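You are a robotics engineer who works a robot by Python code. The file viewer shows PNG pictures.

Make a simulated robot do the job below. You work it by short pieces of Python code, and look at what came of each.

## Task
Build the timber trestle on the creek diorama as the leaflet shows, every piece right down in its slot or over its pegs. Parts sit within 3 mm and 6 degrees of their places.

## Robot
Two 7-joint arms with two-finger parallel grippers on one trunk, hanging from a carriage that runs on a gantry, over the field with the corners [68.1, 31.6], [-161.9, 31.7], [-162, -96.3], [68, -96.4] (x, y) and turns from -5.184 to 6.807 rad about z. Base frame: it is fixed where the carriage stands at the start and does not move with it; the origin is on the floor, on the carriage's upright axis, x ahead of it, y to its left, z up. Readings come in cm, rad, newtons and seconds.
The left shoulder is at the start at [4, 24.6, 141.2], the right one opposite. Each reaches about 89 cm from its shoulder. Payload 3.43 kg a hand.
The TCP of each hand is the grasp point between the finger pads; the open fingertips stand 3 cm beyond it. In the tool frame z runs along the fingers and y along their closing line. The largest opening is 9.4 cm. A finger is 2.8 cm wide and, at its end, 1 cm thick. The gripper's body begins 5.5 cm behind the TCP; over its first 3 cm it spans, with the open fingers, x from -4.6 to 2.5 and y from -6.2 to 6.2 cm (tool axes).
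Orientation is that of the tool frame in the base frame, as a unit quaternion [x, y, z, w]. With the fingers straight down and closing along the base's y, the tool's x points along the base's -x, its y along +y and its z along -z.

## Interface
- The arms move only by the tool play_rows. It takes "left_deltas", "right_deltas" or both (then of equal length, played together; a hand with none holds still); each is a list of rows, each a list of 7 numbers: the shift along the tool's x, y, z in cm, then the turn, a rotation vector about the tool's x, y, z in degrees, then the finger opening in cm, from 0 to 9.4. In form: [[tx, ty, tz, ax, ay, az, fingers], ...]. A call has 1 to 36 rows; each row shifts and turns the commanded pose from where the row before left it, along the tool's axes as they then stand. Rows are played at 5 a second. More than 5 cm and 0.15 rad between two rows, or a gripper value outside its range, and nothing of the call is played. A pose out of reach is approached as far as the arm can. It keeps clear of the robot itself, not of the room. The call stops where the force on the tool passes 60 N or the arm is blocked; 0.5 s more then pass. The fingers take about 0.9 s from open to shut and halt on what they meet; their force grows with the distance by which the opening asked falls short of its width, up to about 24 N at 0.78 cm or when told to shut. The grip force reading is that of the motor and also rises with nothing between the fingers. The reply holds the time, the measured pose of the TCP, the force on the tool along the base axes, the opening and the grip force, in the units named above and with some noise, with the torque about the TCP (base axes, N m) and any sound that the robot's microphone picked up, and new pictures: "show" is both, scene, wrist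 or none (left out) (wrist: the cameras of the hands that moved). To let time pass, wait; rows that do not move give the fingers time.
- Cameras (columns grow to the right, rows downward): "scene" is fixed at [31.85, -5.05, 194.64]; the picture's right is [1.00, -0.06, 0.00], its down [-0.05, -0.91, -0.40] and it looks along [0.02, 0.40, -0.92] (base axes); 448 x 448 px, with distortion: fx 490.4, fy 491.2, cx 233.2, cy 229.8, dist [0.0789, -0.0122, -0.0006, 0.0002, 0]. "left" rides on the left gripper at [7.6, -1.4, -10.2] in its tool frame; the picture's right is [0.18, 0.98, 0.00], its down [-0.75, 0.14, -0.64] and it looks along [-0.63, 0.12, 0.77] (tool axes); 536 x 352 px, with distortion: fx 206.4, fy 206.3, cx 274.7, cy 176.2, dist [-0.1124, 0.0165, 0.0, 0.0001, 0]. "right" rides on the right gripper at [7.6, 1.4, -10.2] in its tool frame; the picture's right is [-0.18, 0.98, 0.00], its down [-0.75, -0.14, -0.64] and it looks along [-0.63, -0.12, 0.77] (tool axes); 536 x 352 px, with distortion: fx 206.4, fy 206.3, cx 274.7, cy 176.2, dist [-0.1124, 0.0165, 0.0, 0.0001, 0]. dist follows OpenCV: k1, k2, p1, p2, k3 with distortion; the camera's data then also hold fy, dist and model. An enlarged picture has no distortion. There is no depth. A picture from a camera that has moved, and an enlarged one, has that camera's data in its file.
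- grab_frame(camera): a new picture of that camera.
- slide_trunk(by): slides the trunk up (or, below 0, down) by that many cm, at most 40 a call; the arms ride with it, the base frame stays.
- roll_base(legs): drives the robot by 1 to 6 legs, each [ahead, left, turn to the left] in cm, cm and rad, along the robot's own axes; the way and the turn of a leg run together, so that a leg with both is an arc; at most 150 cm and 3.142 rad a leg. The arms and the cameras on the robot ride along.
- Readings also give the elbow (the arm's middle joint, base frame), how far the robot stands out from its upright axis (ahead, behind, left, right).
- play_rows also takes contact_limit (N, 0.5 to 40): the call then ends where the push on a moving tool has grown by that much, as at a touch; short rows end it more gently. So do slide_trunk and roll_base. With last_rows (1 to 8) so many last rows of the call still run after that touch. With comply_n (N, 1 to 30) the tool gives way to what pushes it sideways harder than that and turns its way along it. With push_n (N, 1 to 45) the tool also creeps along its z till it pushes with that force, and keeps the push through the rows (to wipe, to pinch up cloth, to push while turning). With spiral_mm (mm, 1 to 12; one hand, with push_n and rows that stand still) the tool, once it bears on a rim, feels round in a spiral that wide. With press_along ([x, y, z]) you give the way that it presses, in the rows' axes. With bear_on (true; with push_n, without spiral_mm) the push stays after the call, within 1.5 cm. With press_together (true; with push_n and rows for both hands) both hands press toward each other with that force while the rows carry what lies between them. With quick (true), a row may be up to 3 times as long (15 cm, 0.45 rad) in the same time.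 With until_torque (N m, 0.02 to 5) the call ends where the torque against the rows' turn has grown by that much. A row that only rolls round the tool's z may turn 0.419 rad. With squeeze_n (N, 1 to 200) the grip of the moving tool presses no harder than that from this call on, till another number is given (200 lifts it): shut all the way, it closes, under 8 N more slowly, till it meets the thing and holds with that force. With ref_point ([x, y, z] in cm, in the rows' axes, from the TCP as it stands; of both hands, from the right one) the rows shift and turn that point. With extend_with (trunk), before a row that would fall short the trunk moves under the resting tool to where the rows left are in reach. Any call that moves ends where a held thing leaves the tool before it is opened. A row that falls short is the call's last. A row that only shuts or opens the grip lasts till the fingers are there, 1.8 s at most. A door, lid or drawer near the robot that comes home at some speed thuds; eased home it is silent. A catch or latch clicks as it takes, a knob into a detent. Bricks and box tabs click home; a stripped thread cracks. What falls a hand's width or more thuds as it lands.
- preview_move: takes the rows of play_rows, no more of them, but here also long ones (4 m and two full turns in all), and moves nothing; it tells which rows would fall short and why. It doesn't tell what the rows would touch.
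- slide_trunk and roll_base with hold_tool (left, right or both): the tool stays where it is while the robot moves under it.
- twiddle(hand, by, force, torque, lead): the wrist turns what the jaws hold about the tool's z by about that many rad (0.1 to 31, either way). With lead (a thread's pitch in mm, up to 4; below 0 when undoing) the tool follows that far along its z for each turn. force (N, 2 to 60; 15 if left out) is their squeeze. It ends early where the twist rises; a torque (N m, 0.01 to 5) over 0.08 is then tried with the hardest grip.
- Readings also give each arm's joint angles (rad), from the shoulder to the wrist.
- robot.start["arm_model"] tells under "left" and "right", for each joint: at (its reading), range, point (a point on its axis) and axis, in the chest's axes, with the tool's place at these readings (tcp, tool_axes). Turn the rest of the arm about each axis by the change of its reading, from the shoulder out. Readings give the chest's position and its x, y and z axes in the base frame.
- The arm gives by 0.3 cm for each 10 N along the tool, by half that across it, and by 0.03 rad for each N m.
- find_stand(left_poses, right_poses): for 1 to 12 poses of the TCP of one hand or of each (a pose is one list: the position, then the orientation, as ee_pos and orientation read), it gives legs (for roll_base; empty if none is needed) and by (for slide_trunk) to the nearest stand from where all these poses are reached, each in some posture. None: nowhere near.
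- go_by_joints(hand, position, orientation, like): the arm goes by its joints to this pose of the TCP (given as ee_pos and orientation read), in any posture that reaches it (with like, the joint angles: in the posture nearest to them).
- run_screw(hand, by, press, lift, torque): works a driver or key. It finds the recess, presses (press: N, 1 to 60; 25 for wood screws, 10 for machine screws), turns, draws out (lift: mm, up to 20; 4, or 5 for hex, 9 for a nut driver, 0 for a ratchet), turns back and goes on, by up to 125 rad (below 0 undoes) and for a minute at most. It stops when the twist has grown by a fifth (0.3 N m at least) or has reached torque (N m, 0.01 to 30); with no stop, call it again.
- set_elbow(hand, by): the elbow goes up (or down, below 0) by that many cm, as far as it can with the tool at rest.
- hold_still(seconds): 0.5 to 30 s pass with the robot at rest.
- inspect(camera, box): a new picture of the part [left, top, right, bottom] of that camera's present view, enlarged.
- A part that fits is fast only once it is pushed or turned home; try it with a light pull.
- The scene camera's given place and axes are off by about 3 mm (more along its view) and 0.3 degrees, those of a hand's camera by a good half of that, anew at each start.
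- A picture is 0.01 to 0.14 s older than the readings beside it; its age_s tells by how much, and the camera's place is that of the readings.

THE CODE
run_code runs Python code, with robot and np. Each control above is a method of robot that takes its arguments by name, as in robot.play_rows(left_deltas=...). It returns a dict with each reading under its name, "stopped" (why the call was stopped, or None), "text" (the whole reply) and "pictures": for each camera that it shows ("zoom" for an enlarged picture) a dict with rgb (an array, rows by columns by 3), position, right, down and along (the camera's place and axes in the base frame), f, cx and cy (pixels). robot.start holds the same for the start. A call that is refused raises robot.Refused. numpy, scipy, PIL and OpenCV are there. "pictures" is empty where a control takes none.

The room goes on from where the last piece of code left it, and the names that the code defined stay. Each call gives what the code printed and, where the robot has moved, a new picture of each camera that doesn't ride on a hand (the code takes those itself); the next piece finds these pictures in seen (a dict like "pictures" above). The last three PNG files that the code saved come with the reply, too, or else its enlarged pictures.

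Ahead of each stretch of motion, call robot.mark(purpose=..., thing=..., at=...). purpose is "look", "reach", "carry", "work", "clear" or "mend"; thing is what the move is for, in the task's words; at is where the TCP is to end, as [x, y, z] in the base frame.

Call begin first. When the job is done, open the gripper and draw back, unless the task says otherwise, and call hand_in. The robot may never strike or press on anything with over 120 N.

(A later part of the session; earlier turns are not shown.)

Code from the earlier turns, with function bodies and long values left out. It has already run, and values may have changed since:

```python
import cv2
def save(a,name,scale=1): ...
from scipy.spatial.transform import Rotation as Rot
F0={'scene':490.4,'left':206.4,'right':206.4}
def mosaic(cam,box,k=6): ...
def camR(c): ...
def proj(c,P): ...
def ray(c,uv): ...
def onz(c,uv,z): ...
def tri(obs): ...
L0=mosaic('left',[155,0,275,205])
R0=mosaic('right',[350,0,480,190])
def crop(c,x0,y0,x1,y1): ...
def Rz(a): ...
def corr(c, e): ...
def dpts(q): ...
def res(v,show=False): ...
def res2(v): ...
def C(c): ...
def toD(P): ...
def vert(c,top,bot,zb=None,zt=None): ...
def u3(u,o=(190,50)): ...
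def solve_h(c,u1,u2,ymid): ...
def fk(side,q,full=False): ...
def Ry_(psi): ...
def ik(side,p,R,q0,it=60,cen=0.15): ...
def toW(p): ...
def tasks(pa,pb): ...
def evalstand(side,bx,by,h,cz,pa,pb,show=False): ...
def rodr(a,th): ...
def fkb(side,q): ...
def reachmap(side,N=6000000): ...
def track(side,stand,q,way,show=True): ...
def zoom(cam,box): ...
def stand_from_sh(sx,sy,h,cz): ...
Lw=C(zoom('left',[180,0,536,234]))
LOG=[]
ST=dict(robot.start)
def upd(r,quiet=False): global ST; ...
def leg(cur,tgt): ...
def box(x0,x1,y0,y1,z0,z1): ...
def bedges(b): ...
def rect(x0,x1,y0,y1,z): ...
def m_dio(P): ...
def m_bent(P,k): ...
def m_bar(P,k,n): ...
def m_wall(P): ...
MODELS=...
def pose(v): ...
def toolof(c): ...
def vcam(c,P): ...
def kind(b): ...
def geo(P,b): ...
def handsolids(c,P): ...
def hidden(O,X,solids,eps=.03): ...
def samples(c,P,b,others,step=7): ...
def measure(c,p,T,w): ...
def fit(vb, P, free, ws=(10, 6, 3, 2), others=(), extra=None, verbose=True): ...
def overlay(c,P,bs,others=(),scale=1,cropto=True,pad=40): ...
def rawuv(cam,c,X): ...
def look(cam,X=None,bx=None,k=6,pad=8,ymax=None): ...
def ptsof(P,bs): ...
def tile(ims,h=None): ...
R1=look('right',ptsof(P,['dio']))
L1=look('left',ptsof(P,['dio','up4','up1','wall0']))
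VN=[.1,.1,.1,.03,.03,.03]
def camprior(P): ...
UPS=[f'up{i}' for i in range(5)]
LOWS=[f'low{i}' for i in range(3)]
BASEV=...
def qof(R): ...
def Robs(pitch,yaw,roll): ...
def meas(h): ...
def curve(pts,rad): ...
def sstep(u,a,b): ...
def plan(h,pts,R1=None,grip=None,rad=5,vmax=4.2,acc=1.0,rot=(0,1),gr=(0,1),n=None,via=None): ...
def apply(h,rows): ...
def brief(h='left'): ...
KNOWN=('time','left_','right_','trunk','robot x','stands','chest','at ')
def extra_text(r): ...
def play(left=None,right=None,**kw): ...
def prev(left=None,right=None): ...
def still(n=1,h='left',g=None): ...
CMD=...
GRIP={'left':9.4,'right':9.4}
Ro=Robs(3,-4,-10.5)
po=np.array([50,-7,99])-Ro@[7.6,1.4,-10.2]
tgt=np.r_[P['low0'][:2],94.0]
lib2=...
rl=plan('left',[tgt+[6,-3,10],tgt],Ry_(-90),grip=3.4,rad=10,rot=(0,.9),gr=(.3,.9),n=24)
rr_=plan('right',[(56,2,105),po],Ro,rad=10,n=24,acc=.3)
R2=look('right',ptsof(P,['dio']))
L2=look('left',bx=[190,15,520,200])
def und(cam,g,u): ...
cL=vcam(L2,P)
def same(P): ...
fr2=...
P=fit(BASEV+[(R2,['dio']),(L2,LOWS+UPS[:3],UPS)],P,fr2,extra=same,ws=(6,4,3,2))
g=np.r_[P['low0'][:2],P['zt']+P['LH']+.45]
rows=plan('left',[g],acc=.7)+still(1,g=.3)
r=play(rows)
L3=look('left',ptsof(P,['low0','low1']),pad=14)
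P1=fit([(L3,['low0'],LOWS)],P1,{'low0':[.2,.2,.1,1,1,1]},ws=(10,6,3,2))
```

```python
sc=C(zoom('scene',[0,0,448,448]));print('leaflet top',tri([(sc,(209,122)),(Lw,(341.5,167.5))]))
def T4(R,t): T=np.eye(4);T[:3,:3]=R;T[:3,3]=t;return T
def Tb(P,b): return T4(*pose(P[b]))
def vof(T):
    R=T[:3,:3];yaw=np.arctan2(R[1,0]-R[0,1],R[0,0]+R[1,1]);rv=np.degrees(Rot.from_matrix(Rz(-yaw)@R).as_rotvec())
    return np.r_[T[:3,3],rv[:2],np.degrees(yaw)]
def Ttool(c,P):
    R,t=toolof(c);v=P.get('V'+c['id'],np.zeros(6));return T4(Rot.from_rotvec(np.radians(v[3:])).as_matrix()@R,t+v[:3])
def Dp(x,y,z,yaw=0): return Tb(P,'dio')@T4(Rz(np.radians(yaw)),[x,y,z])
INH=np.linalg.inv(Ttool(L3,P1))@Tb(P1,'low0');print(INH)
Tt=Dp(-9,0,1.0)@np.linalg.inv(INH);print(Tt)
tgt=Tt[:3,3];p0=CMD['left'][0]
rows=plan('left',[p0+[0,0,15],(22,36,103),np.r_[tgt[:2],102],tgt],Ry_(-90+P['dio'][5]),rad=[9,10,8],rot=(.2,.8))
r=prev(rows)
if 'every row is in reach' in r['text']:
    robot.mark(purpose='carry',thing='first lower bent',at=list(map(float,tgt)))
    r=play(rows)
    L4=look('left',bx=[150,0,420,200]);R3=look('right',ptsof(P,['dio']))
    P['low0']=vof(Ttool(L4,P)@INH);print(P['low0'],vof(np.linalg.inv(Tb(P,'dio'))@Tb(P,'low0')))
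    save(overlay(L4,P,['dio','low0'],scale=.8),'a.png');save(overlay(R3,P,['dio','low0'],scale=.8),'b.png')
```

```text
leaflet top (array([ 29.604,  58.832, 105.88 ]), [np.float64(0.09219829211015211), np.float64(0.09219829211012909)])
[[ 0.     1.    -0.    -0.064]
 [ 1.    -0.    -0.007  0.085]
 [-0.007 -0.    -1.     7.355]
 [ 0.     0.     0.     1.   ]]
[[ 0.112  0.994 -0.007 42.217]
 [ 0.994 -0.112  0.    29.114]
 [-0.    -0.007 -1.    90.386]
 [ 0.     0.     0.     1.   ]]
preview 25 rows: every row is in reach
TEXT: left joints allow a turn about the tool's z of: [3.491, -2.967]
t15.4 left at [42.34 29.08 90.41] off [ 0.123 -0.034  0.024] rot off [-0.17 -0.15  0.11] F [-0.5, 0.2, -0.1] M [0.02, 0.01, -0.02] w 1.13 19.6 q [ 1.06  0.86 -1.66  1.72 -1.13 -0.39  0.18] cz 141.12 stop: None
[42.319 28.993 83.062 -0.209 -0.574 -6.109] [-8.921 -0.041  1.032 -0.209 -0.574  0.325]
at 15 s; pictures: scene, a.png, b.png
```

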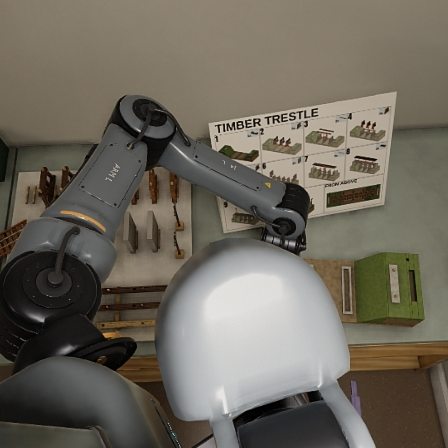

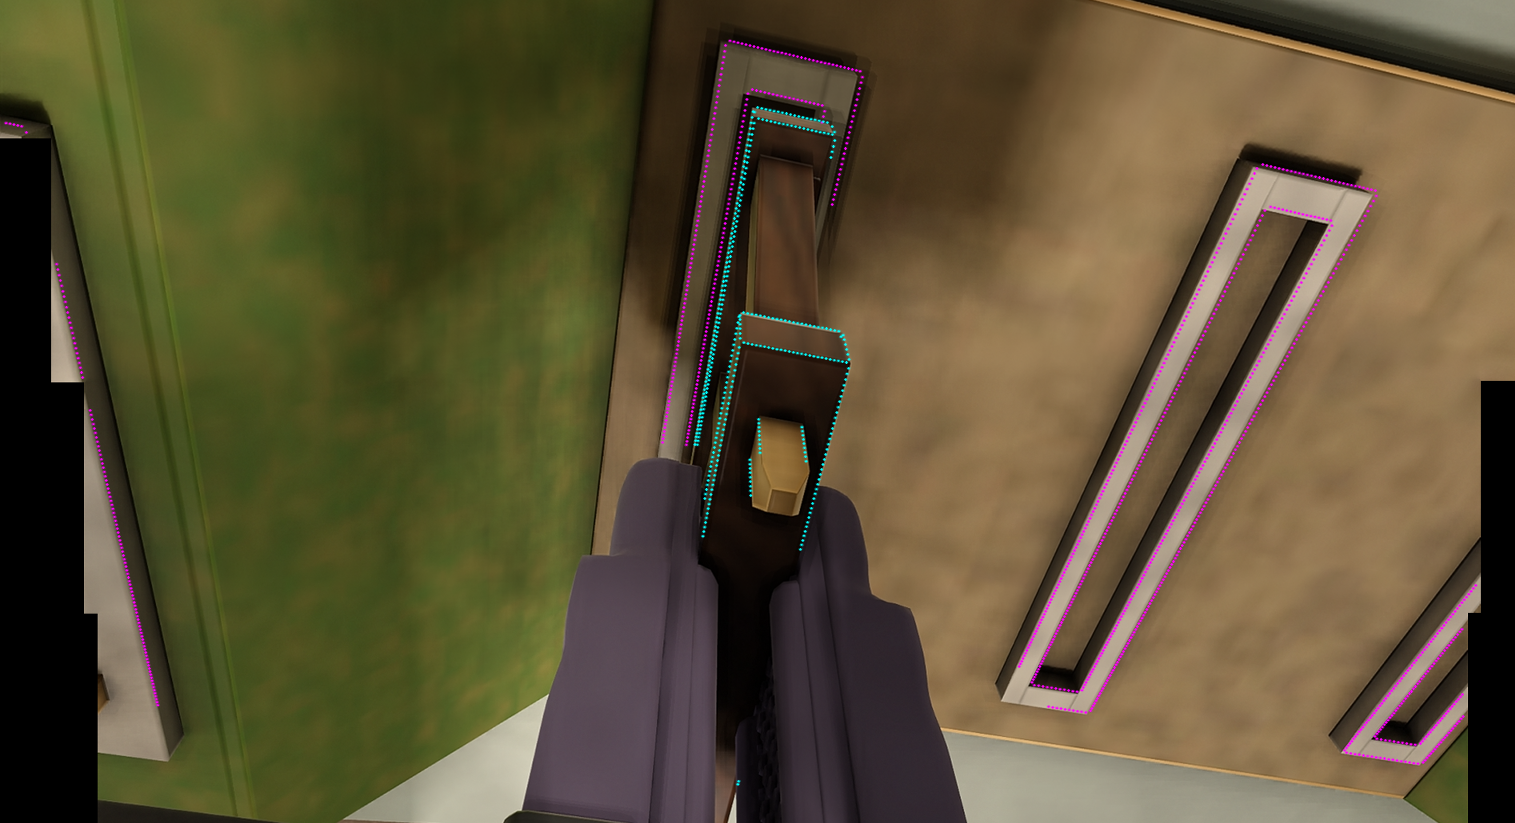

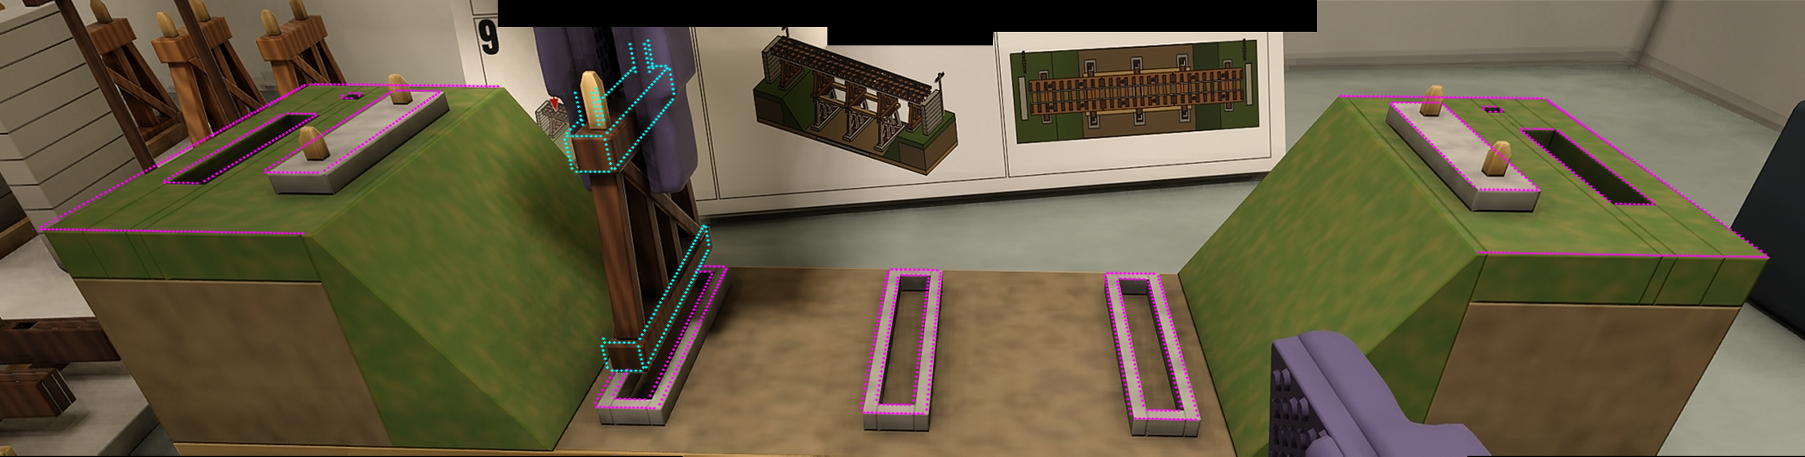

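```python
VW=[.3,.3,.3,.15,.15,.15]
def setV(c,refs,occ=(),ws=(14,9,5,3),verbose=False,sig=VW):
    global P
    k='V'+c['id'];P.setdefault(k,np.zeros(6));P=fit([(c,refs,occ)],P,{k:sig},ws=ws,verbose=verbose)
def rel(b,ref='dio'): return vof(np.linalg.inv(Tb(P,ref))@Tb(P,b))
setV(L4,['dio'],['low0'],verbose=True);setV(R3,['dio'],['low0'],verbose=True)
P['low0']=vof(Ttool(L4,P)@INH);print(rel('low0'))
P1=fit([(L4,['low0'],['dio'])],P,{'low0':[.2,.2,.2,1,1,1]},ws=(6,3,2));print('left only',vof(np.linalg.inv(Tb(P,'dio'))@Tb(P1,'low0')))
P=fit([(L4,['dio','low0']),(R3,['dio','low0'])],P1,{'low0':[.2,.2,.2,1,1,1],'V'+L4['id']:VW,'V'+R3['id']:VW,'Lw':.05,'Ll':.05,'Lh':.1,'LH':.1},ws=(6,4,3,2));print(rel('low0'))
print(np.linalg.inv(Ttool(L4,P))@Tb(P,'low0'))
def closeup(c,X,bs,r=90,scale=3,dots=True):
    u=proj(vcam(c,P),X).astype(int);x0=max(0,u[0]-r);y0=max(0,u[1]-r);d=crop(c,x0,y0,x0+2*r,y0+2*r)
    for k in('g','valid'): d.pop(k,None)
    return overlay(d,P,bs,scale=scale,cropto=False) if dots else cv2.resize(d['rgb'],None,fx=scale,fy=scale,interpolation=cv2.INTER_CUBIC)
def gam(im,g=.6): return (255*(im/255.)**g).astype(np.uint8)
save(gam(tile([closeup(L4,Dp(-9,4.8,1.5)[:3,3],['dio','low0'],dots=False,scale=4),closeup(R3,Dp(-9,-5,1.)[:3,3],['dio','low0'],dots=False,scale=4)])),'a.png')
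```

```text
l8/dio n819 med0.37 in89%
  Vl8 [ 0.089  0.084  0.055 -0.026  0.199 -0.151] +- [0.008 0.008 0.008 0.056 0.044 0.018]
r9/dio n837 med0.19 in84%
  Vr9 [-0.114 -0.052  0.08  -0.06   0.018 -0.073] +- [0.017 0.01  0.012 0.025 0.01  0.033]
[-8.867  0.046  1.086 -0.256 -0.379  0.175]
l8/low0 n270 med0.27 in95%
  low0 [42.351 29.057 83.081 -0.288  0.004 -6.219] +- [0.006 0.006 0.035 0.067 0.038 0.085]
left only [-8.896  0.026  1.051 -0.288  0.004  0.215]
l8/dio n814 med0.37 in90%  l8/low0 n278 med0.15 in96%  r9/dio n835 med0.21 in85%  r9/low0 n131 med0.36 in79%
  low0 [42.358 29.058 83.043 -0.274 -0.08  -6.226] +- [0.005 0.016 0.016 0.109 0.05  0.061]
  Vl8 [ 0.087  0.084  0.054 -0.018  0.19  -0.154] +- [0.006 0.006 0.007 0.045 0.035 0.018]
  Vr9 [-0.121 -0.044  0.084 -0.07   0.018 -0.094] +- [0.016 0.01  0.012 0.025 0.01  0.032]
  Lw 0.603(0.004), Ll 5.198(0.014), Lh 0.841(0.018), LH 6.942(0.018)
[-8.889  0.028  1.012 -0.274 -0.08   0.208]
[[ 0.001  1.    -0.    -0.083]
 [ 1.    -0.001 -0.001  0.064]
 [-0.001 -0.    -1.     7.428]
 [ 0.     0.     0.     1.   ]]
at 15 s; pictures: a.png
```

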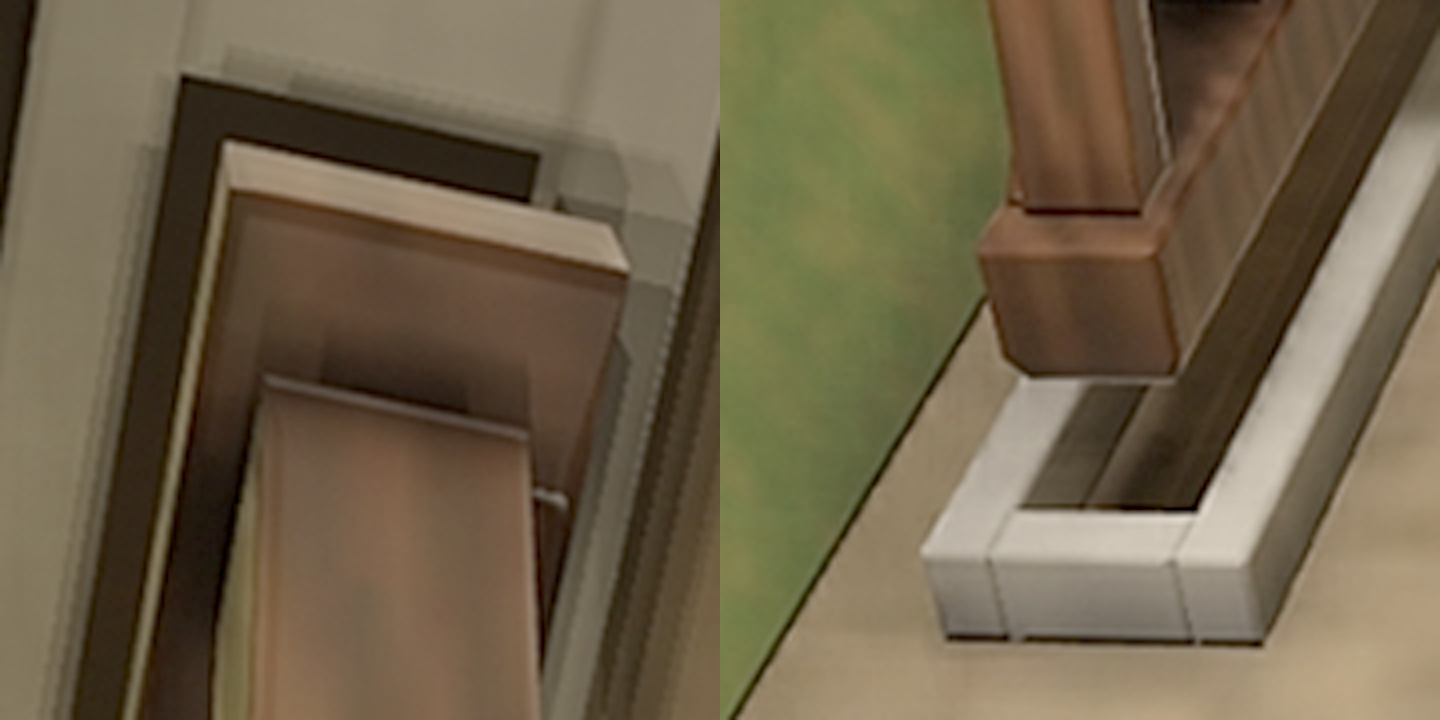

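```python
def m_bent(P,k):
    w,l,h,cl,H,ch,py,ph,cw=[P[k+n] for n in('w','l','h','cl','H','ch','py','ph','cw')];c=P[k+'c']
    a=box(-w,w,-l,l,c,h);b=box(-cw,cw,-cl,cl,H-ch,H)
    S=[np.vstack([a,box(-w+c,w-c,-l+c,l-c,0,c)]),b,np.vstack([box(-w,w,-l+.2,l-.2,h+.12,h+.13),box(-w,w,-cl+.2,cl-.2,H-ch-.13,H-ch-.12)])]
    E=bedges(a)+bedges(b)
    for s in(-1,1):
        pw=P['pegw'];S.append(box(-pw,pw,s*py-pw,s*py+pw,H,H+ph))
        E+=bedges(box(-pw,pw,s*py-pw,s*py+pw,H,H+ph-.45))[:4]
    return E,S
P.update(Lc=.12,Uc=0.,Lw=.6,Ll=5.2,Lh=1.,LH=7.);P['low0'][2]-=.06
P=fit([(L4,['dio','low0']),(R3,['dio','low0'])],P,{'low0':[.2,.2,.2,1,1,1],'V'+L4['id']:VW,'V'+R3['id']:VW,'Lc':.1,'Lph':.2},ws=(4,3,2));print(rel('low0'))
def rows_to(h,Ts,g=None):
    p,R=CMD[h];rows=[]
    for T in Ts:
        rows.append([*map(float,R.T@(T[:3,3]-p)),*map(float,np.degrees(Rot.from_matrix(R.T@T[:3,:3]).as_rotvec())),float(GRIP[h] if g is None else g)]);p,R=T[:3,3],T[:3,:3]
    return rows
def Tcmd(h='left'): return T4(CMD[h][1],CMD[h][0])
def descend_rows(b,Tdes,zs):
    # zs: heights of the part above its seat, row by row; the sideways correction goes into the first row
    return rows_to('left',[T4(np.eye(3),[0,0,z])@Tdes@np.linalg.inv(Tb(P,b))@Tcmd() for z in zs])
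Tdes=Dp(-9,0,-.6)
rows=descend_rows('low0',Tdes,[1.3,1.0,.75,.55,.35,.2,.1,0,-.08,-.16,-.24,-.32]);print(np.array(rows)[:2])
robot.mark(purpose='carry',thing='first lower bent',at=list(map(float,apply('left',rows)[0])))
c0=Tcmd();r=play(rows,contact_limit=4)
L5=look('left',bx=[150,0,420,200]);R4=look('right',ptsof(P,['dio']))
INH=np.linalg.inv(Ttool(L4,P))@Tb(P,'low0')
setV(L5,['dio'],['low0']);setV(R4,['dio'],['low0']);P['low0']=vof(Ttool(L5,P)@INH);print(rel('low0'))
P=fit([(L5,['dio','low0']),(R4,['dio','low0'])],P,{'low0':[.2,.2,.2,1,1,1],'V'+L5['id']:VW,'V'+R4['id']:VW},ws=(6,4,3,2));print(rel('low0'))
save(gam(tile([closeup(L5,Dp(-9,4.8,.5)[:3,3],['dio','low0'],dots=False),closeup(R4,Dp(-9,-5,.3)[:3,3],['dio','low0'],dots=False)])),'a.png')
```

```text
l8/dio n813 med0.36 in84%  l8/low0 n275 med0.19 in92%  r9/dio n835 med0.20 in85%  r9/low0 n130 med0.54 in65%
  low0 [42.356 29.055 82.937 -0.17  -0.036 -6.224] +- [0.004 0.006 0.008 0.06  0.045 0.058]
  Vl8 [ 0.085  0.079  0.046 -0.005  0.164 -0.147] +- [0.006 0.007 0.009 0.048 0.036 0.018]
  Vr9 [-0.122 -0.044  0.083 -0.069  0.017 -0.095] +- [0.016 0.01  0.012 0.025 0.01  0.032]
  Lc 0.108(0.015), Lph 1.400(0.200)
[-8.891  0.025  0.907 -0.17  -0.036  0.21 ]
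[[-0.047 -0.104  0.207  0.037  0.169  0.21   0.3  ]
 [-0.001  0.     0.3    0.     0.     0.     0.3  ]]
TEXT: left joints allow a turn about the tool's z of: [3.491, -2.967] | stopped in row 6 (left hand): the force on the tool changed by as much as was asked; the commanded pose now lies on the row's line, as far along as the tool got
t17.0 left at [42.28 29.04 89.51] off [ 0.172 -0.039  0.951] rot off [ 0.14 -0.2  -0.17] F [0.3, 0.5, 0.4] M [0.02, -0.01, 0.02] w 1.13 19.6 q [ 1.04  0.85 -1.66  1.7  -1.11 -0.4   0.15] cz 141.11 stop: stopped in row 6 (left hand): the force on the tool changed by as much as was asked; the commanded pose now lies on the row's line, as far along as the tool got
[-8.989  0.165 -0.015  0.458 -0.068 -0.203]
l10/dio n678 med0.48 in87%  l10/low0 n285 med0.24 in89%  r11/dio n826 med0.20 in86%  r11/low0 n122 med0.56 in73%
  low0 [42.273 29.245 82.004  0.736  0.077 -6.622] +- [0.004 0.006 0.008 0.06  0.045 0.054]
  Vl10 [-0.078  0.155 -0.007  0.029  0.198 -0.101] +- [0.006 0.004 0.007 0.045 0.035 0.018]
  Vr11 [-0.136 -0.014  0.075 -0.055  0.039 -0.066] +- [0.016 0.01  0.012 0.026 0.01  0.032]
[-8.995  0.204 -0.026  0.736  0.077 -0.188]
at 17 s; pictures: scene, a.png
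```

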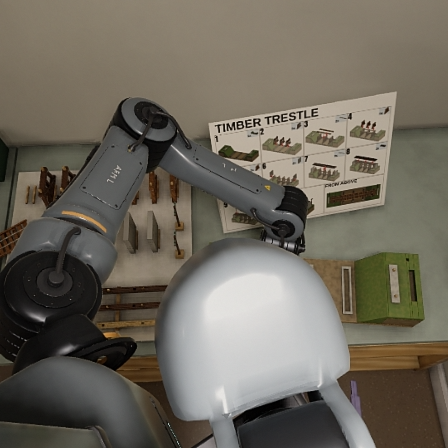

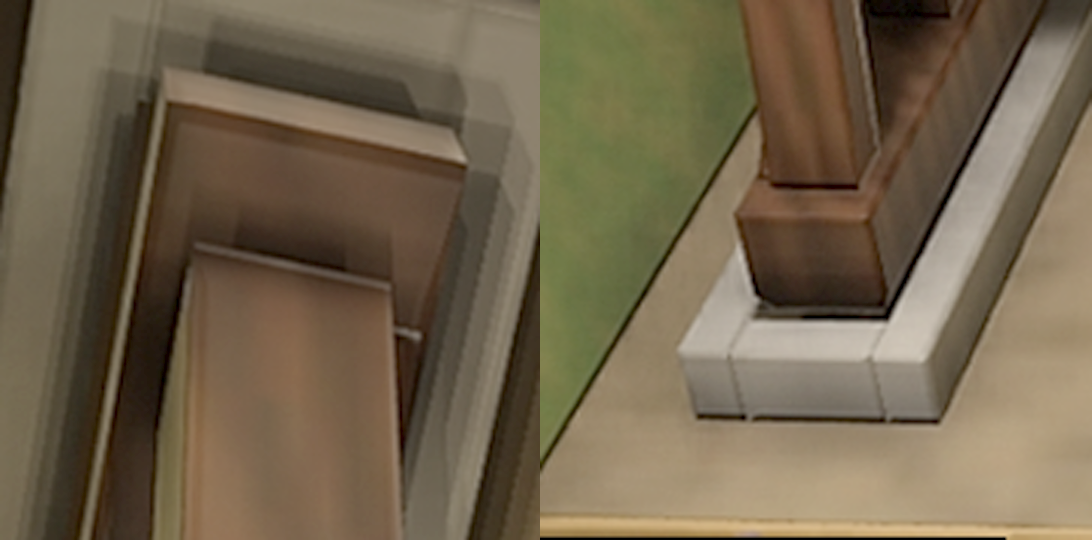

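```python
def play(left=None,right=None,**kw):
    a={}
    if left: a['left_deltas']=left
    if right: a['right_deltas']=right
    r=upd(robot.play_rows(**a,show='none',**kw))
    t=[l for l in r['text'].split('\n') if (not l.startswith(KNOWN+('left joints allow','right joints allow','stopped in row')) or 'mean' in l)]
    if t: print('TEXT:',' | '.join(t))
    for h,rows in(('left',left),('right',right)):
        if rows:
            if r['stopped']:
                import re
                m=re.search(r'row (\d+)',r['stopped']);k=int(m.group(1)) if m else len(rows)
                pts_=np.array([CMD[h][0]]+[apply(h,rows[:i+1])[0] for i in range(min(k,len(rows)))]);pm=meas(h)[0];best=None
                for i in range(len(pts_)-1):
                    d=pts_[i+1]-pts_[i];s=np.clip((pm-pts_[i])@d/max(d@d,1e-9),0,1);q_=pts_[i]+s*d
                    if best is None or np.linalg.norm(q_-pm)<best[0]: best=(np.linalg.norm(q_-pm),q_,i)
                CMD[h]=(best[1],apply(h,rows[:best[2]+1])[1]);GRIP[h]=rows[min(k,len(rows))-1][6]
            else: CMD[h]=apply(h,rows);GRIP[h]=rows[-1][6]
            if any(k in kw for k in('push_n','comply_n')): CMD[h]=(meas(h)[0],CMD[h][1])
            brief(h)
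    return r
def brief(h='left'):
    p,R=meas(h);e=np.degrees(Rot.from_matrix(R@CMD[h][1].T).as_rotvec())
    print('t%.1f'%ST['time'],h,'at',p,'off',(p-CMD[h][0]).round(2),'rot',e.round(2),'F',ST[h+'_wrist_force'],'M',ST[h+'_moment'],'w',ST[h+'_grip_width'],ST[h+'_grip_force'],'q',np.round(ST[h+'_joint angles'],2),'stop:',(ST['stopped'] or '')[:90])
CMD['left']=(np.r_[42.108,29.079,89.5],CMD['left'][1])
def shift_rows(ds,g=None):
    # ds: successive shifts in the diorama's axes
    R=Tb(P,'dio')[:3,:3];T=Tcmd();Ts=[]
    for d in ds: T=T4(np.eye(3),R@np.array(d,float))@T;Ts.append(T)
    return rows_to('left',Ts,g)
def survey(b,refs,occ=(),lbx=(150,0,420,200),useR=True,sig=(.2,.2,.2,1,1,1),rrefs=None,inh=True,verbose=False):
    global P,INH,cl,cr
    cl=look('left',bx=list(lbx));oc=list(occ)+[b];rrefs=rrefs or refs
    if inh: P[b]=vof(Ttool(cl,P)@INH)
    setV(cl,refs,oc)
    if inh: P[b]=vof(Ttool(cl,P)@INH)
    vb=[(cl,refs+[b],occ)];fr={b:list(sig),'V'+cl['id']:VW}
    if useR:
        cr=look('right',ptsof(P,['dio',b]));cr['xs']=[s@Ttool(cl,P)[:3,:3].T+Ttool(cl,P)[:3,3] for s in toolsolids(cl['grip'])]
        setV(cr,rrefs,oc);vb.append((cr,rrefs+[b],occ));fr['V'+cr['id']]=VW
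    P=fit(vb,P,fr,ws=(7,4,3,2),verbose=verbose)
    if inh: INH=np.linalg.inv(Ttool(cl,P))@Tb(P,b)
    print(b,'in diorama',rel(b),'| in hand',INH[:3,3],np.degrees(Rot.from_matrix(INH[:3,:3]@np.round(INH[:3,:3]).T).as_rotvec()).round(2),'| V',P['V'+cl['id']].round(2))
def toolsolids(g):
    w=g/2;S=[box(-4.6,2.9,-6.6,6.6,-9,-5.2)]
    for s in(-1,1): S.append(np.vstack([box(-1.5,1.5,s*(w-.1),s*(w+1.2),2,3.15),box(-1.7,1.7,s*(w-.1),s*(w+2.6),-5.5,-2)]))
    return S
def handsolids(c,P):
    if c['cam']=='scene' or 'grip' not in c: return list(c.get('xs',[]))
    R,t=toolof(c);return [s@R.T+t for s in toolsolids(c['grip'])]+list(c.get('xs',[]))
INH=np.linalg.inv(Ttool(L5,P))@Tb(P,'low0')
rows=shift_rows([(0,-.2,.03),(0,0,0),(0,0,-.12)]+[(0,0,-.12)]*7)
robot.mark(purpose='carry',thing='first lower bent',at=list(map(float,apply('left',rows)[0])))
r=play(rows,contact_limit=6)
survey('low0',['dio'])
save(gam(tile([closeup(cl,Dp(-9,4.8,.5)[:3,3],['dio','low0'],dots=False),closeup(cr,Dp(-9,-5,.3)[:3,3],['dio','low0'],dots=False)])),'a.png')
```

```text
t18.6 left at [42.15 28.89 89.63] off [0.06 0.01 0.1 ] rot [-0.33 -0.01 -0.17] F [-0.2, -0.6, 0.5] M [-0.01, 0.05, -0.03] w 1.13 19.2 q [ 1.04  0.85 -1.66  1.71 -1.11 -0.4   0.16] stop: stopped in row 6 (left hand): the force on the tool changed by as much as was asked; the c
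low0 in diorama [-9.136 -0.183  0.005 -0.204  0.317 -0.392] | in hand [-0.091  0.043  7.548] [0.2  0.08 0.  ] | V [-0.01  0.05 -0.01  0.02  0.32 -0.13]
at 19 s; pictures: scene, a.png
```

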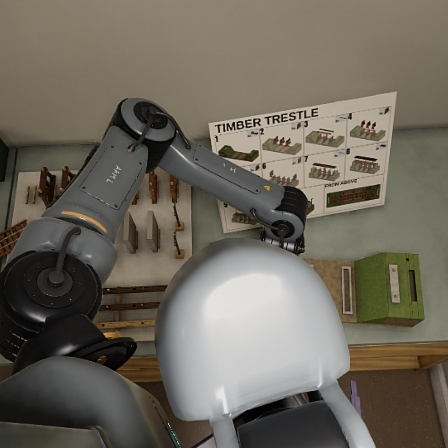

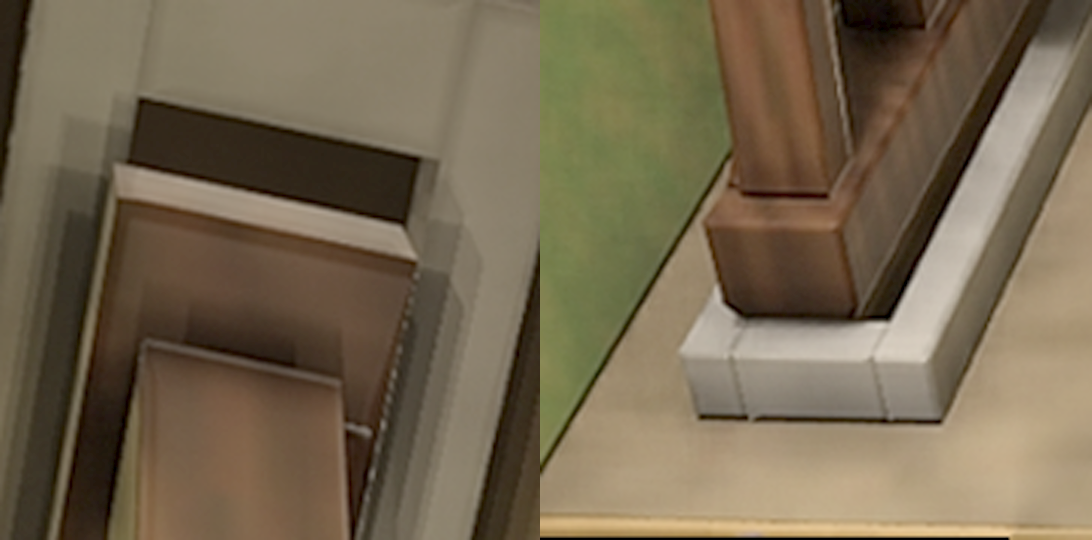

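```python
rows=shift_rows([(0,0,.15),(.1,.13,.05),(0,0,0)])
robot.mark(purpose='mend',thing='first lower bent',at=list(map(float,apply('left',rows)[0])))
r=play(rows)
survey('low0',['dio'],verbose=True)
for l in LOG[-5:]: print(l['left_joint angles'],l['left_ee_pos'],l['left_orientation'])
print(Tcmd()[:3,3],Ttool(cl,P)[:3,3],toolof(cl)[1])
```

```text
t19.3 left at [42.28 28.91 89.77] off [ 0.08 -0.09  0.04] rot [ 0.15 -0.04 -0.17] F [0.3, 0.3, -0.7] M [0.02, 0.02, 0.01] w 1.13 19.3 q [ 1.05  0.85 -1.66  1.71 -1.12 -0.4   0.16] stop: 
l14/dio n751 med0.40 in86%  l14/low0 n280 med0.28 in90%  r15/dio n826 med0.20 in84%  r15/low0 n114 med0.59 in78%
  low0 [42.169 29.043 82.208  0.347  0.344 -6.789] +- [0.004 0.007 0.008 0.066 0.045 0.058]
  Vl14 [-0.009  0.132 -0.043  0.018  0.129  0.015] +- [0.006 0.008 0.007 0.055 0.035 0.023]
  Vr15 [-0.126 -0.02   0.071 -0.048  0.028 -0.068] +- [0.016 0.01  0.012 0.025 0.01  0.032]
low0 in diorama [-9.076 -0.008  0.178  0.347  0.344 -0.355] | in hand [-0.091  0.042  7.541] [0.19 0.07 0.01] | V [-0.01  0.13 -0.04  0.02  0.13  0.01]
[0.091, 1.513, -1.829, 0.965, 0.195, 0.543, -0.386] [-17.49, 56.52, 88.23] [0.708, 0.707, 0.0, 0.003]
[1.059, 0.86, -1.656, 1.719, -1.129, -0.389, 0.175] [42.34, 29.08, 90.41] [0.745, 0.667, 0.0, 0.002]
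[1.045, 0.852, -1.663, 1.703, -1.108, -0.403, 0.154] [42.28, 29.04, 89.51] [0.748, 0.664, 0.003, -0.001]
[1.042, 0.853, -1.66, 1.709, -1.112, -0.398, 0.155] [42.15, 28.89, 89.63] [0.748, 0.664, -0.001, 0.001]
[1.047, 0.852, -1.66, 1.712, -1.121, -0.405, 0.162] [42.28, 28.91, 89.77] [0.748, 0.664, 0.002, -0.002]
[42.2  29.   89.73] [42.153 29.099 89.75 ] [42.162 28.967 89.793]
at 19 s; pictures: scene, 292_zoom.png, 293_zoom.png, 294_zoom.png
```

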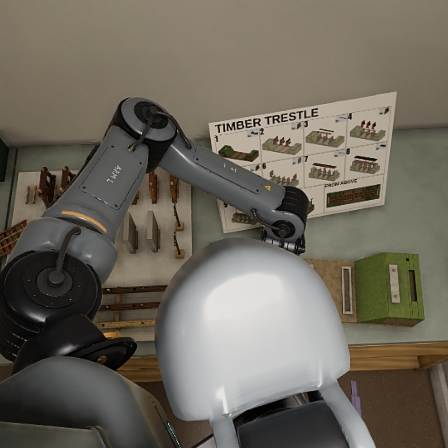

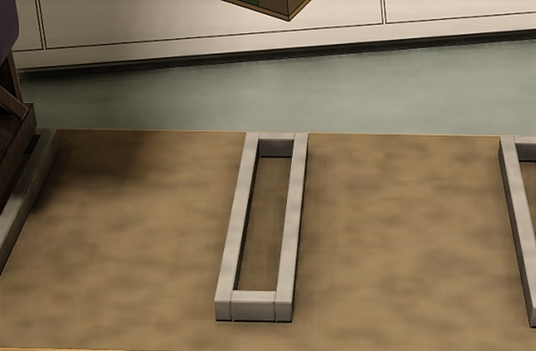

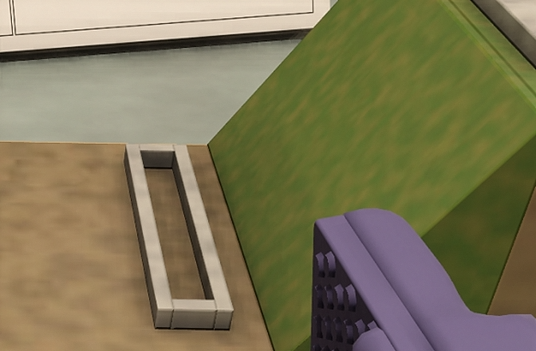

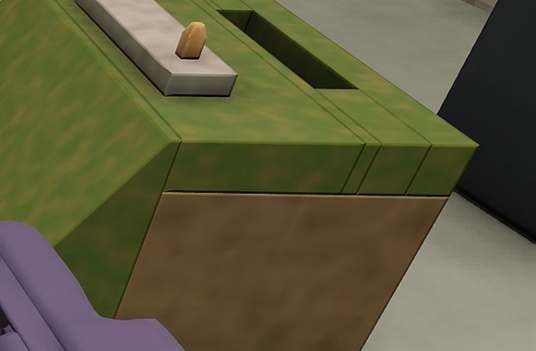

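```python
def pic(b_,pl,pr,bs=None,dots=False,r=90,scale=2.5):
    save(gam(tile([closeup(cl,Dp(*pl)[:3,3],bs,r,scale,dots),closeup(cr,Dp(*pr)[:3,3],bs,r,scale,dots)])),'a.png')
rows=shift_rows([(0.06,0,-.06)]+[(0,0,-.12)]*9)
robot.mark(purpose='carry',thing='first lower bent',at=list(map(float,apply('left',rows)[0])))
r=play(rows,contact_limit=6)
survey('low0',['dio'])
pic('low0',(-9,4.8,.5),(-9,-5,.3))
print(ST['left_joint angles'])
```

```text
t22.1 left at [42.19 29.01 88.88] off [-0.07  0.02  0.  ] rot [-0.01 -0.03 -0.17] F [0.6, -0.8, 1.1] M [-0.08, 0.0, 0.02] w 1.13 19.0 q [ 1.03  0.84 -1.66  1.69 -1.1  -0.41  0.14] stop: stopped in row 10 (left hand): the force on the tool changed by as much as was asked; the 
low0 in diorama [-8.999 -0.031 -0.68   0.064  0.139 -0.272] | in hand [-0.092  0.043  7.494] [ 0.13 -0.06 -0.01] | V [-0.05  0.11 -0.09 -0.    0.14  0.13]
[1.031, 0.843, -1.663, 1.686, -1.1, -0.407, 0.145]
at 22 s; pictures: scene, a.png
```

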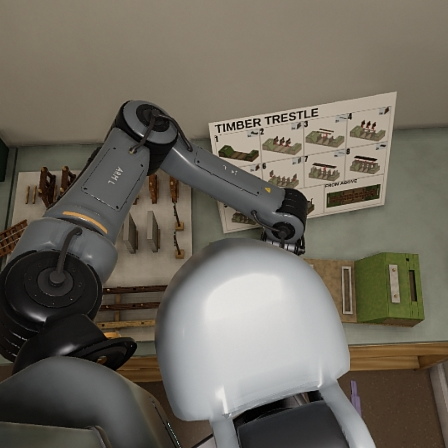

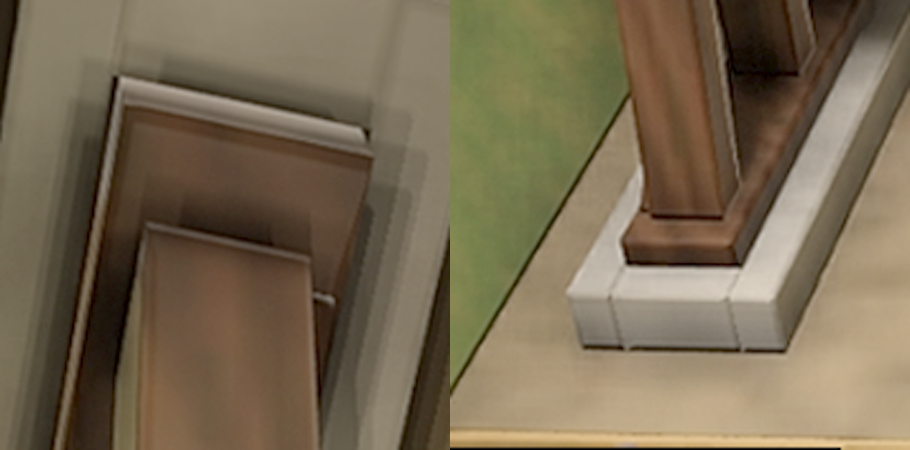

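```python
def go(pts,R1=None,pre=(),post=(),mark=None,check=True,**kw):
    pk={k:kw.pop(k) for k in('contact_limit','squeeze_n') if k in kw}
    keep=(CMD['left'],GRIP['left']);pre=[list(p) for p in pre]
    if pre: CMD['left']=apply('left',pre);GRIP['left']=pre[-1][6]
    rows=plan('left',pts,R1,**kw);CMD['left'],GRIP['left']=keep
    rows=pre+rows+[[0,0,0,0,0,0,float(g)] for g in post]
    if len(rows)>36: raise Exception('too long %d'%len(rows))
    r=robot.preview_move(left_deltas=rows)
    if 'every row is in reach' not in r['text']: print(r['text']);raise Exception('reach')
    if mark: robot.mark(purpose=mark[0],thing=mark[1],at=[round(float(v),2) for v in apply('left',rows)[0]])
    return play(rows,**pk)
def release(thing,g):
    robot.mark(purpose='clear',thing=thing,at=[round(float(v),2) for v in CMD['left'][0]]);return play(still(1,g=g))
def up(p,z): return np.r_[p[0],p[1],z]
def nopic(): save(np.zeros((8,8,3),np.uint8),'a.png')
release('first lower bent',3.4)
g=np.r_[P['low1'][:2],P['zt']+7.4]+[.05,-.03,0];p0=CMD['left'][0]
go([up(p0,100),(22,36,101),up(g,100),g],Ry_(-90),rad=[6,10,6],rot=(.2,.8),post=[.3],mark=('reach','second lower bent'))
P['low0']=vof(Dp(-9,0,-.7))
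cl=look('left',ptsof(P,['low1','low2']),pad=14);setV(cl,['low2'],LOWS,sig=[.2,.2,.2,.03,.03,.03],verbose=True)
P=fit([(cl,['low1'],LOWS)],P,{'low1':[.2,.2,.1,1,1,1]},ws=(10,6,3,2))
INH=np.linalg.inv(Ttool(cl,P))@Tb(P,'low1');print(INH)
cr=look('right',ptsof(P,['dio']));setV(cr,['dio'],['low0']);P=fit([(cr,['low0'],['dio'])],P,{'low0':[.05,.05,.2,.3,1,.3]},ws=(5,3,2));print(rel('low0'))
save(tile([overlay(cl,P,['low1','low2']),overlay(cr,P,['low0'],['dio'])],450),'a.png')
```

```text
TEXT: left_mean force: [-0.07, 0.25, 0.07] | right_mean force: [-0.01, -0.08, 0.17]
t22.8 left at [42.18 29.02 88.88] off [-0.08  0.03  0.  ] rot [-0.01 -0.03 -0.17] F [-0.2, 0.3, 1.0] M [0.01, 0.05, 0.0] w 3.41 0.0 q [ 1.03  0.84 -1.66  1.69 -1.1  -0.41  0.14] stop: 
t28.9 left at [-12.11  56.67  88.51] off [0.05 0.03 0.21] rot [-0.16 -0.16 -0.16] F [0.2, -0.3, 0.7] M [-0.02, -0.01, 0.0] w 1.12 21.2 q [ 1.03  1.59 -2.5   1.13 -0.11  0.46 -0.57] stop: 
l18/low2 n360 med0.42 in69%
  Vl18 [ 0.017  0.011  0.012  0.006  0.002 -0.005] +- [0.01  0.007 0.019 0.026 0.027 0.028]
l18/low1 n254 med0.88 in57%
  low1 [-12.18   56.67   80.929  -0.129   0.253  -0.572] +- [0.011 0.007 0.037 0.078 0.05  0.122]
[[-0.009  1.    -0.003 -0.126]
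 [ 1.     0.009  0.008 -0.027]
 [ 0.008 -0.003 -1.     7.609]
 [ 0.     0.     0.     1.   ]]
r19/low0 n151 med0.50 in69%
  low0 [42.232 29.03  81.335  0.168  0.159 -6.652] +- [0.016 0.041 0.016 0.113 0.132 0.081]
[-9.011 -0.013 -0.695  0.168  0.159 -0.218]
at 29 s; pictures: scene, a.png
```

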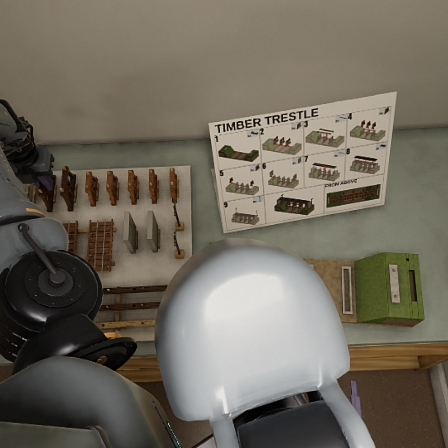

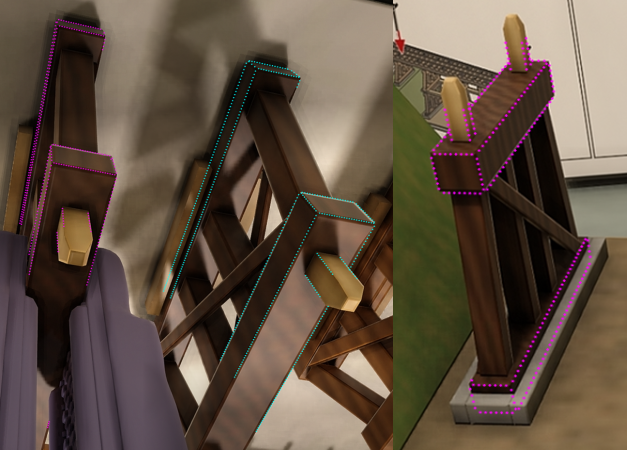

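```python
_m_dio=m_dio
def m_dio2(P):
    E,S=_m_dio(P)
    for i in(-1,0,1):
        x=i*P['p']
        for s in(-1,1):
            S.append(box(x+s*P['iw'],x+s*P['sw'],-P['sl'],P['sl'],-.7,0));S.append(box(x-P['sw'],x+P['sw'],s*P['il'],s*P['sl'],-.7,0))
    for s in(-1,1):
        for t in(-1,1): S.append(box(s*18-.25,s*18+.25,t*3-.25,t*3+.25,P['pz'],P['pz']+.8))
    return E,S
MODELS['dio']=m_dio2
P['zt']=80.84
for b in LOWS[1:]+UPS+['wall0','wall1']: P[b][2]=80.84
NOM=np.array([[0,1,0],[1,0,0],[0,0,-1.]])
HY=0.043
def inhand(c,b,INH0,occ=(),sig=(.3,.03,.3,.12,1.,.12),ws=(10,6,3,2)):
    global P
    Tt=Ttool(c,P);P[b]=vof(Tt@INH0)
    def ex(P_):
        D=np.linalg.inv(Tt)@Tb(P_,b);return np.r_[D[:3,3]-INH0[:3,3],np.degrees(Rot.from_matrix(D[:3,:3]@INH0[:3,:3].T).as_rotvec())]/sig
    P=fit([(c,[b],occ)],P,{b:9},ws=ws,extra=ex,verbose=False);D=np.linalg.inv(Tt)@Tb(P,b)
    ei,ss,p,T=samples(c,P,b,[b]+list(occ));m,N,wt=measure(c,p,T,2);r=np.abs(((p-m)*N).sum(1))[wt>0]
    print(b,'in hand',D[:3,3],np.degrees(Rot.from_matrix(D[:3,:3]@INH0[:3,:3].T).as_rotvec()).round(2),'n',len(r),'med %.2f'%np.median(r))
    return D
INH=inhand(cl,'low1',T4(NOM,[-.1,HY,7.6]),LOWS)
Tt=Dp(0,0,.4)@np.linalg.inv(INH);tgt=Tt[:3,3];p0=CMD['left'][0]
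go([up(p0,103),(22,36,103),up(tgt,102),tgt],Ry_(-90+P['dio'][5]),rad=[9,10,6],rot=(.2,.8),mark=('carry','second lower bent'))
survey('low1',['dio'],['low0'])
pic('low1',(0,4.8,.8),(0,-5,.5))
```

```text
low1 in hand [-0.129  0.017  7.591] [0.3  0.1  0.01] n 267 med 0.53
t34.5 left at [51.36 28.22 89.97] off [ 0.21  0.04 -0.05] rot [-0.09 -0.08  0.27] F [0.1, -0.1, -0.9] M [-0.06, 0.02, 0.01] w 1.11 21.9 q [ 1.24  0.6  -1.85  1.45 -1.08 -0.21  0.23] stop: 
low1 in diorama [0.02  0.193 0.341 0.085 0.31  0.24 ] | in hand [-0.141  0.028  7.68 ] [0.24 0.26 0.08] | V [-0.1  -0.05 -0.06 -0.06  0.02  0.01]
at 35 s; pictures: scene, a.png
```

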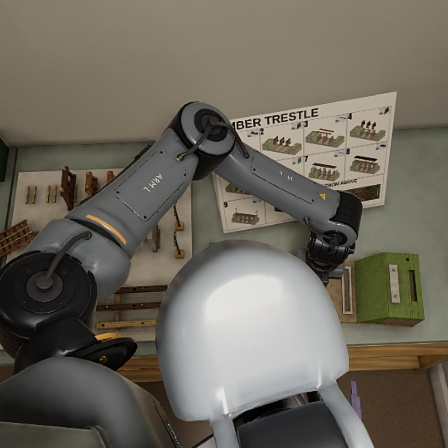

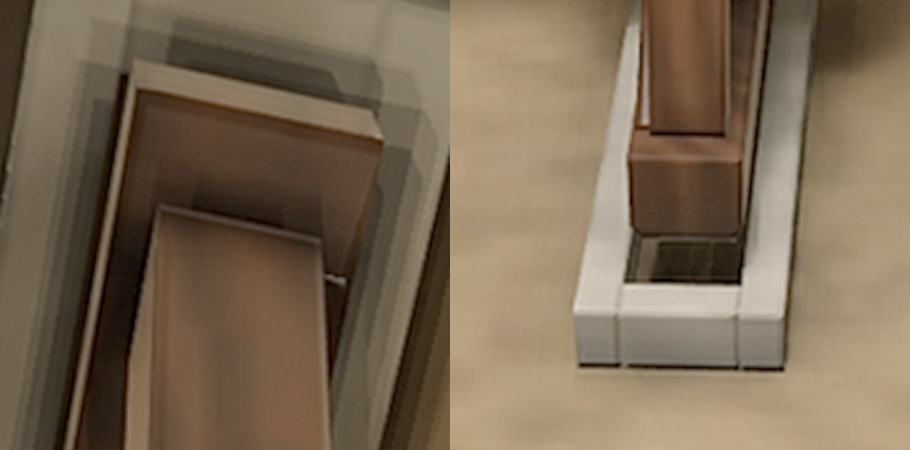

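```python
def nudge(d,thing,purpose='carry'):
    rows=shift_rows([np.array(d)*.6,np.array(d)*.4])
    robot.mark(purpose=purpose,thing=thing,at=[round(float(v),2) for v in apply('left',rows)[0]]);return play(rows)
nudge((-.02,-.17,-.17),'second lower bent')
survey('low1',['dio'],['low0'])
pic('low1',(0,4.8,.8),(0,-5,.5))
```

```text
t35.2 left at [51.11 28.04 89.9 ] off [0.   0.03 0.05] rot [-0.08  0.09  0.27] F [0.3, -0.1, -0.9] M [-0.01, -0.01, -0.01] w 1.11 21.3 q [ 1.24  0.6  -1.85  1.45 -1.07 -0.22  0.23] stop: 
low1 in diorama [-0.074  0.009  0.119  0.137  0.318  0.208] | in hand [-0.137  0.029  7.683] [0.24 0.3  0.08] | V [-0.06  0.16 -0.02 -0.03 -0.05 -0.14]
at 35 s; pictures: scene, a.png
```

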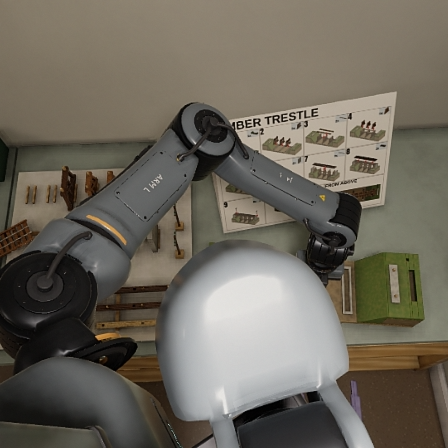

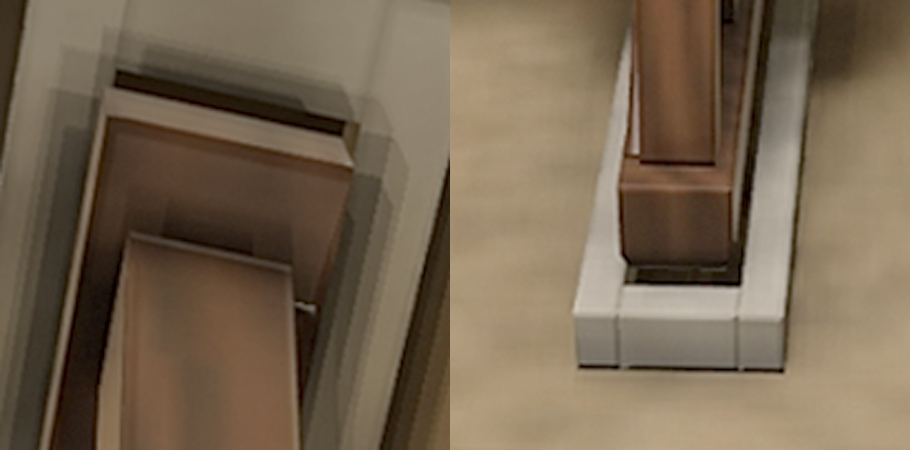

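```python
def sink(d,depth,thing,step=.12,over=.35,lim=6):
    n=int(np.ceil((depth+over)/step));rows=shift_rows([(d[0],d[1],-step*.6)]+[(0,0,-step)]*n)
    robot.mark(purpose='carry',thing=thing,at=[round(float(v),2) for v in CMD['left'][0]-[0,0,depth]]);return play(rows,contact_limit=lim)
sink((.04,0),.82,'second lower bent')
survey('low1',['dio'],['low0'])
pic('low1',(0,4.8,.5),(0,-5,.3))
```

```text
t37.8 left at [51.22 27.96 89.11] off [ 0.07 -0.05  0.  ] rot [-0.16  0.01  0.27] F [0.3, 0.1, 1.6] M [-0.01, -0.01, 0.02] w 1.11 21.5 q [ 1.22  0.58 -1.85  1.43 -1.06 -0.22  0.22] stop: stopped in row 10 (left hand): the force on the tool changed by as much as was asked; the 
low1 in diorama [-0.013 -0.042 -0.708 -0.049  0.194  0.112] | in hand [-0.155  0.045  7.684] [0.09 0.17 0.16] | V [-0.07  0.08 -0.04  0.03  0.14 -0.06]
at 38 s; pictures: scene, a.png
```

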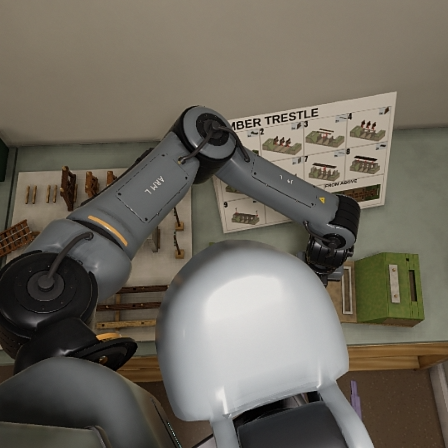

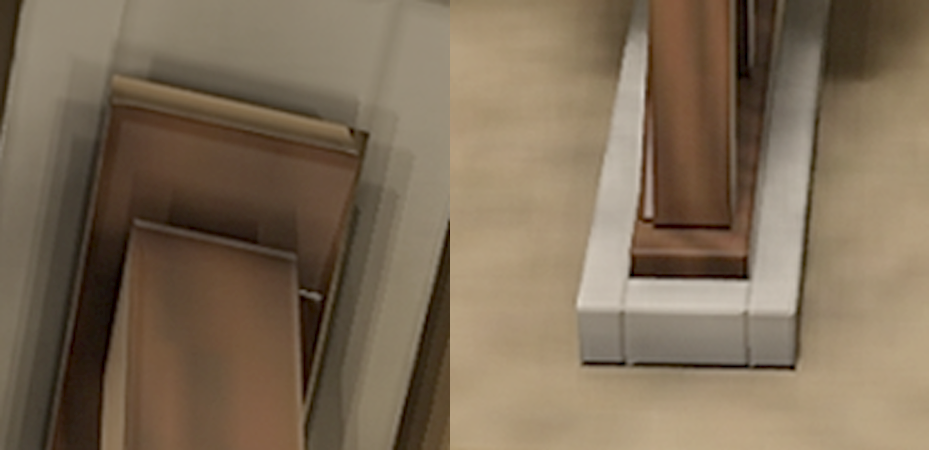

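```python
release('second lower bent',3.4);P['low1']=vof(Dp(0,0,-.7))
g=np.r_[P['low2'][:2],P['zt']+7.35]+[.05,-.05,0];p0=CMD['left'][0]
go([up(p0,100),(22,36,101),up(g,100),g],Ry_(-90),rad=[6,10,6],rot=(.2,.8),post=[.3],mark=('reach','third lower bent'))
cl=look('left',ptsof(P,['low2']),pad=14);P['V'+cl['id']]=np.zeros(6)
INH=inhand(cl,'low2',T4(NOM,[-.1,HY,7.5]))
assert 1.0<ST['left_grip_width']<1.3
Tt=Dp(9,0,.45)@np.linalg.inv(INH);tgt=Tt[:3,3]+[-.08,-.08,0];p0=CMD['left'][0]
go([up(p0,103),(22,36,103),up(tgt,103),tgt],Ry_(-90+P['dio'][5]-.15),rad=[9,10,6],rot=(.2,.8),mark=('carry','third lower bent'))
survey('low2',['dio'],['low0','low1'],lbx=(100,0,400,200))
pic('low2',(9,4.8,.8),(9,-5,.5))
```

```text
TEXT: left_mean force: [-0.14, 0.26, 0.6] | right_mean force: [0.0, -0.24, 0.24]
t38.5 left at [51.21 27.96 89.11] off [ 0.06 -0.05  0.  ] rot [-0.16  0.01  0.27] F [0.8, -0.2, -0.2] M [0.0, 0.02, 0.0] w 3.4 0.1 q [ 1.22  0.58 -1.85  1.43 -1.06 -0.22  0.22] stop: 
t44.6 left at [-7.   56.65 87.93] off [-0.03  0.02 -0.26] rot [-0.16 -0.16 -0.24] F [-1.1, 0.2, -1.1] M [0.0, -0.02, 0.01] w 1.55 23.9 q [ 1.04  1.61 -2.33  1.22 -0.3   0.36 -0.64] stop: 
low2 in hand [-0.133  0.01   7.152] [ 0.3  -0.03 -0.12] n 298 med 0.36
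Traceback (most recent call last):
  File "code36", line 7, in <module>
    assert 1.0<ST['left_grip_width']<1.3
           ^^^^^^^^^^^^^^^^^^^^^^^^^^^^^
AssertionError
at 45 s; pictures: scene, 446_zoom.png, 447_zoom.png, 448_zoom.png
```

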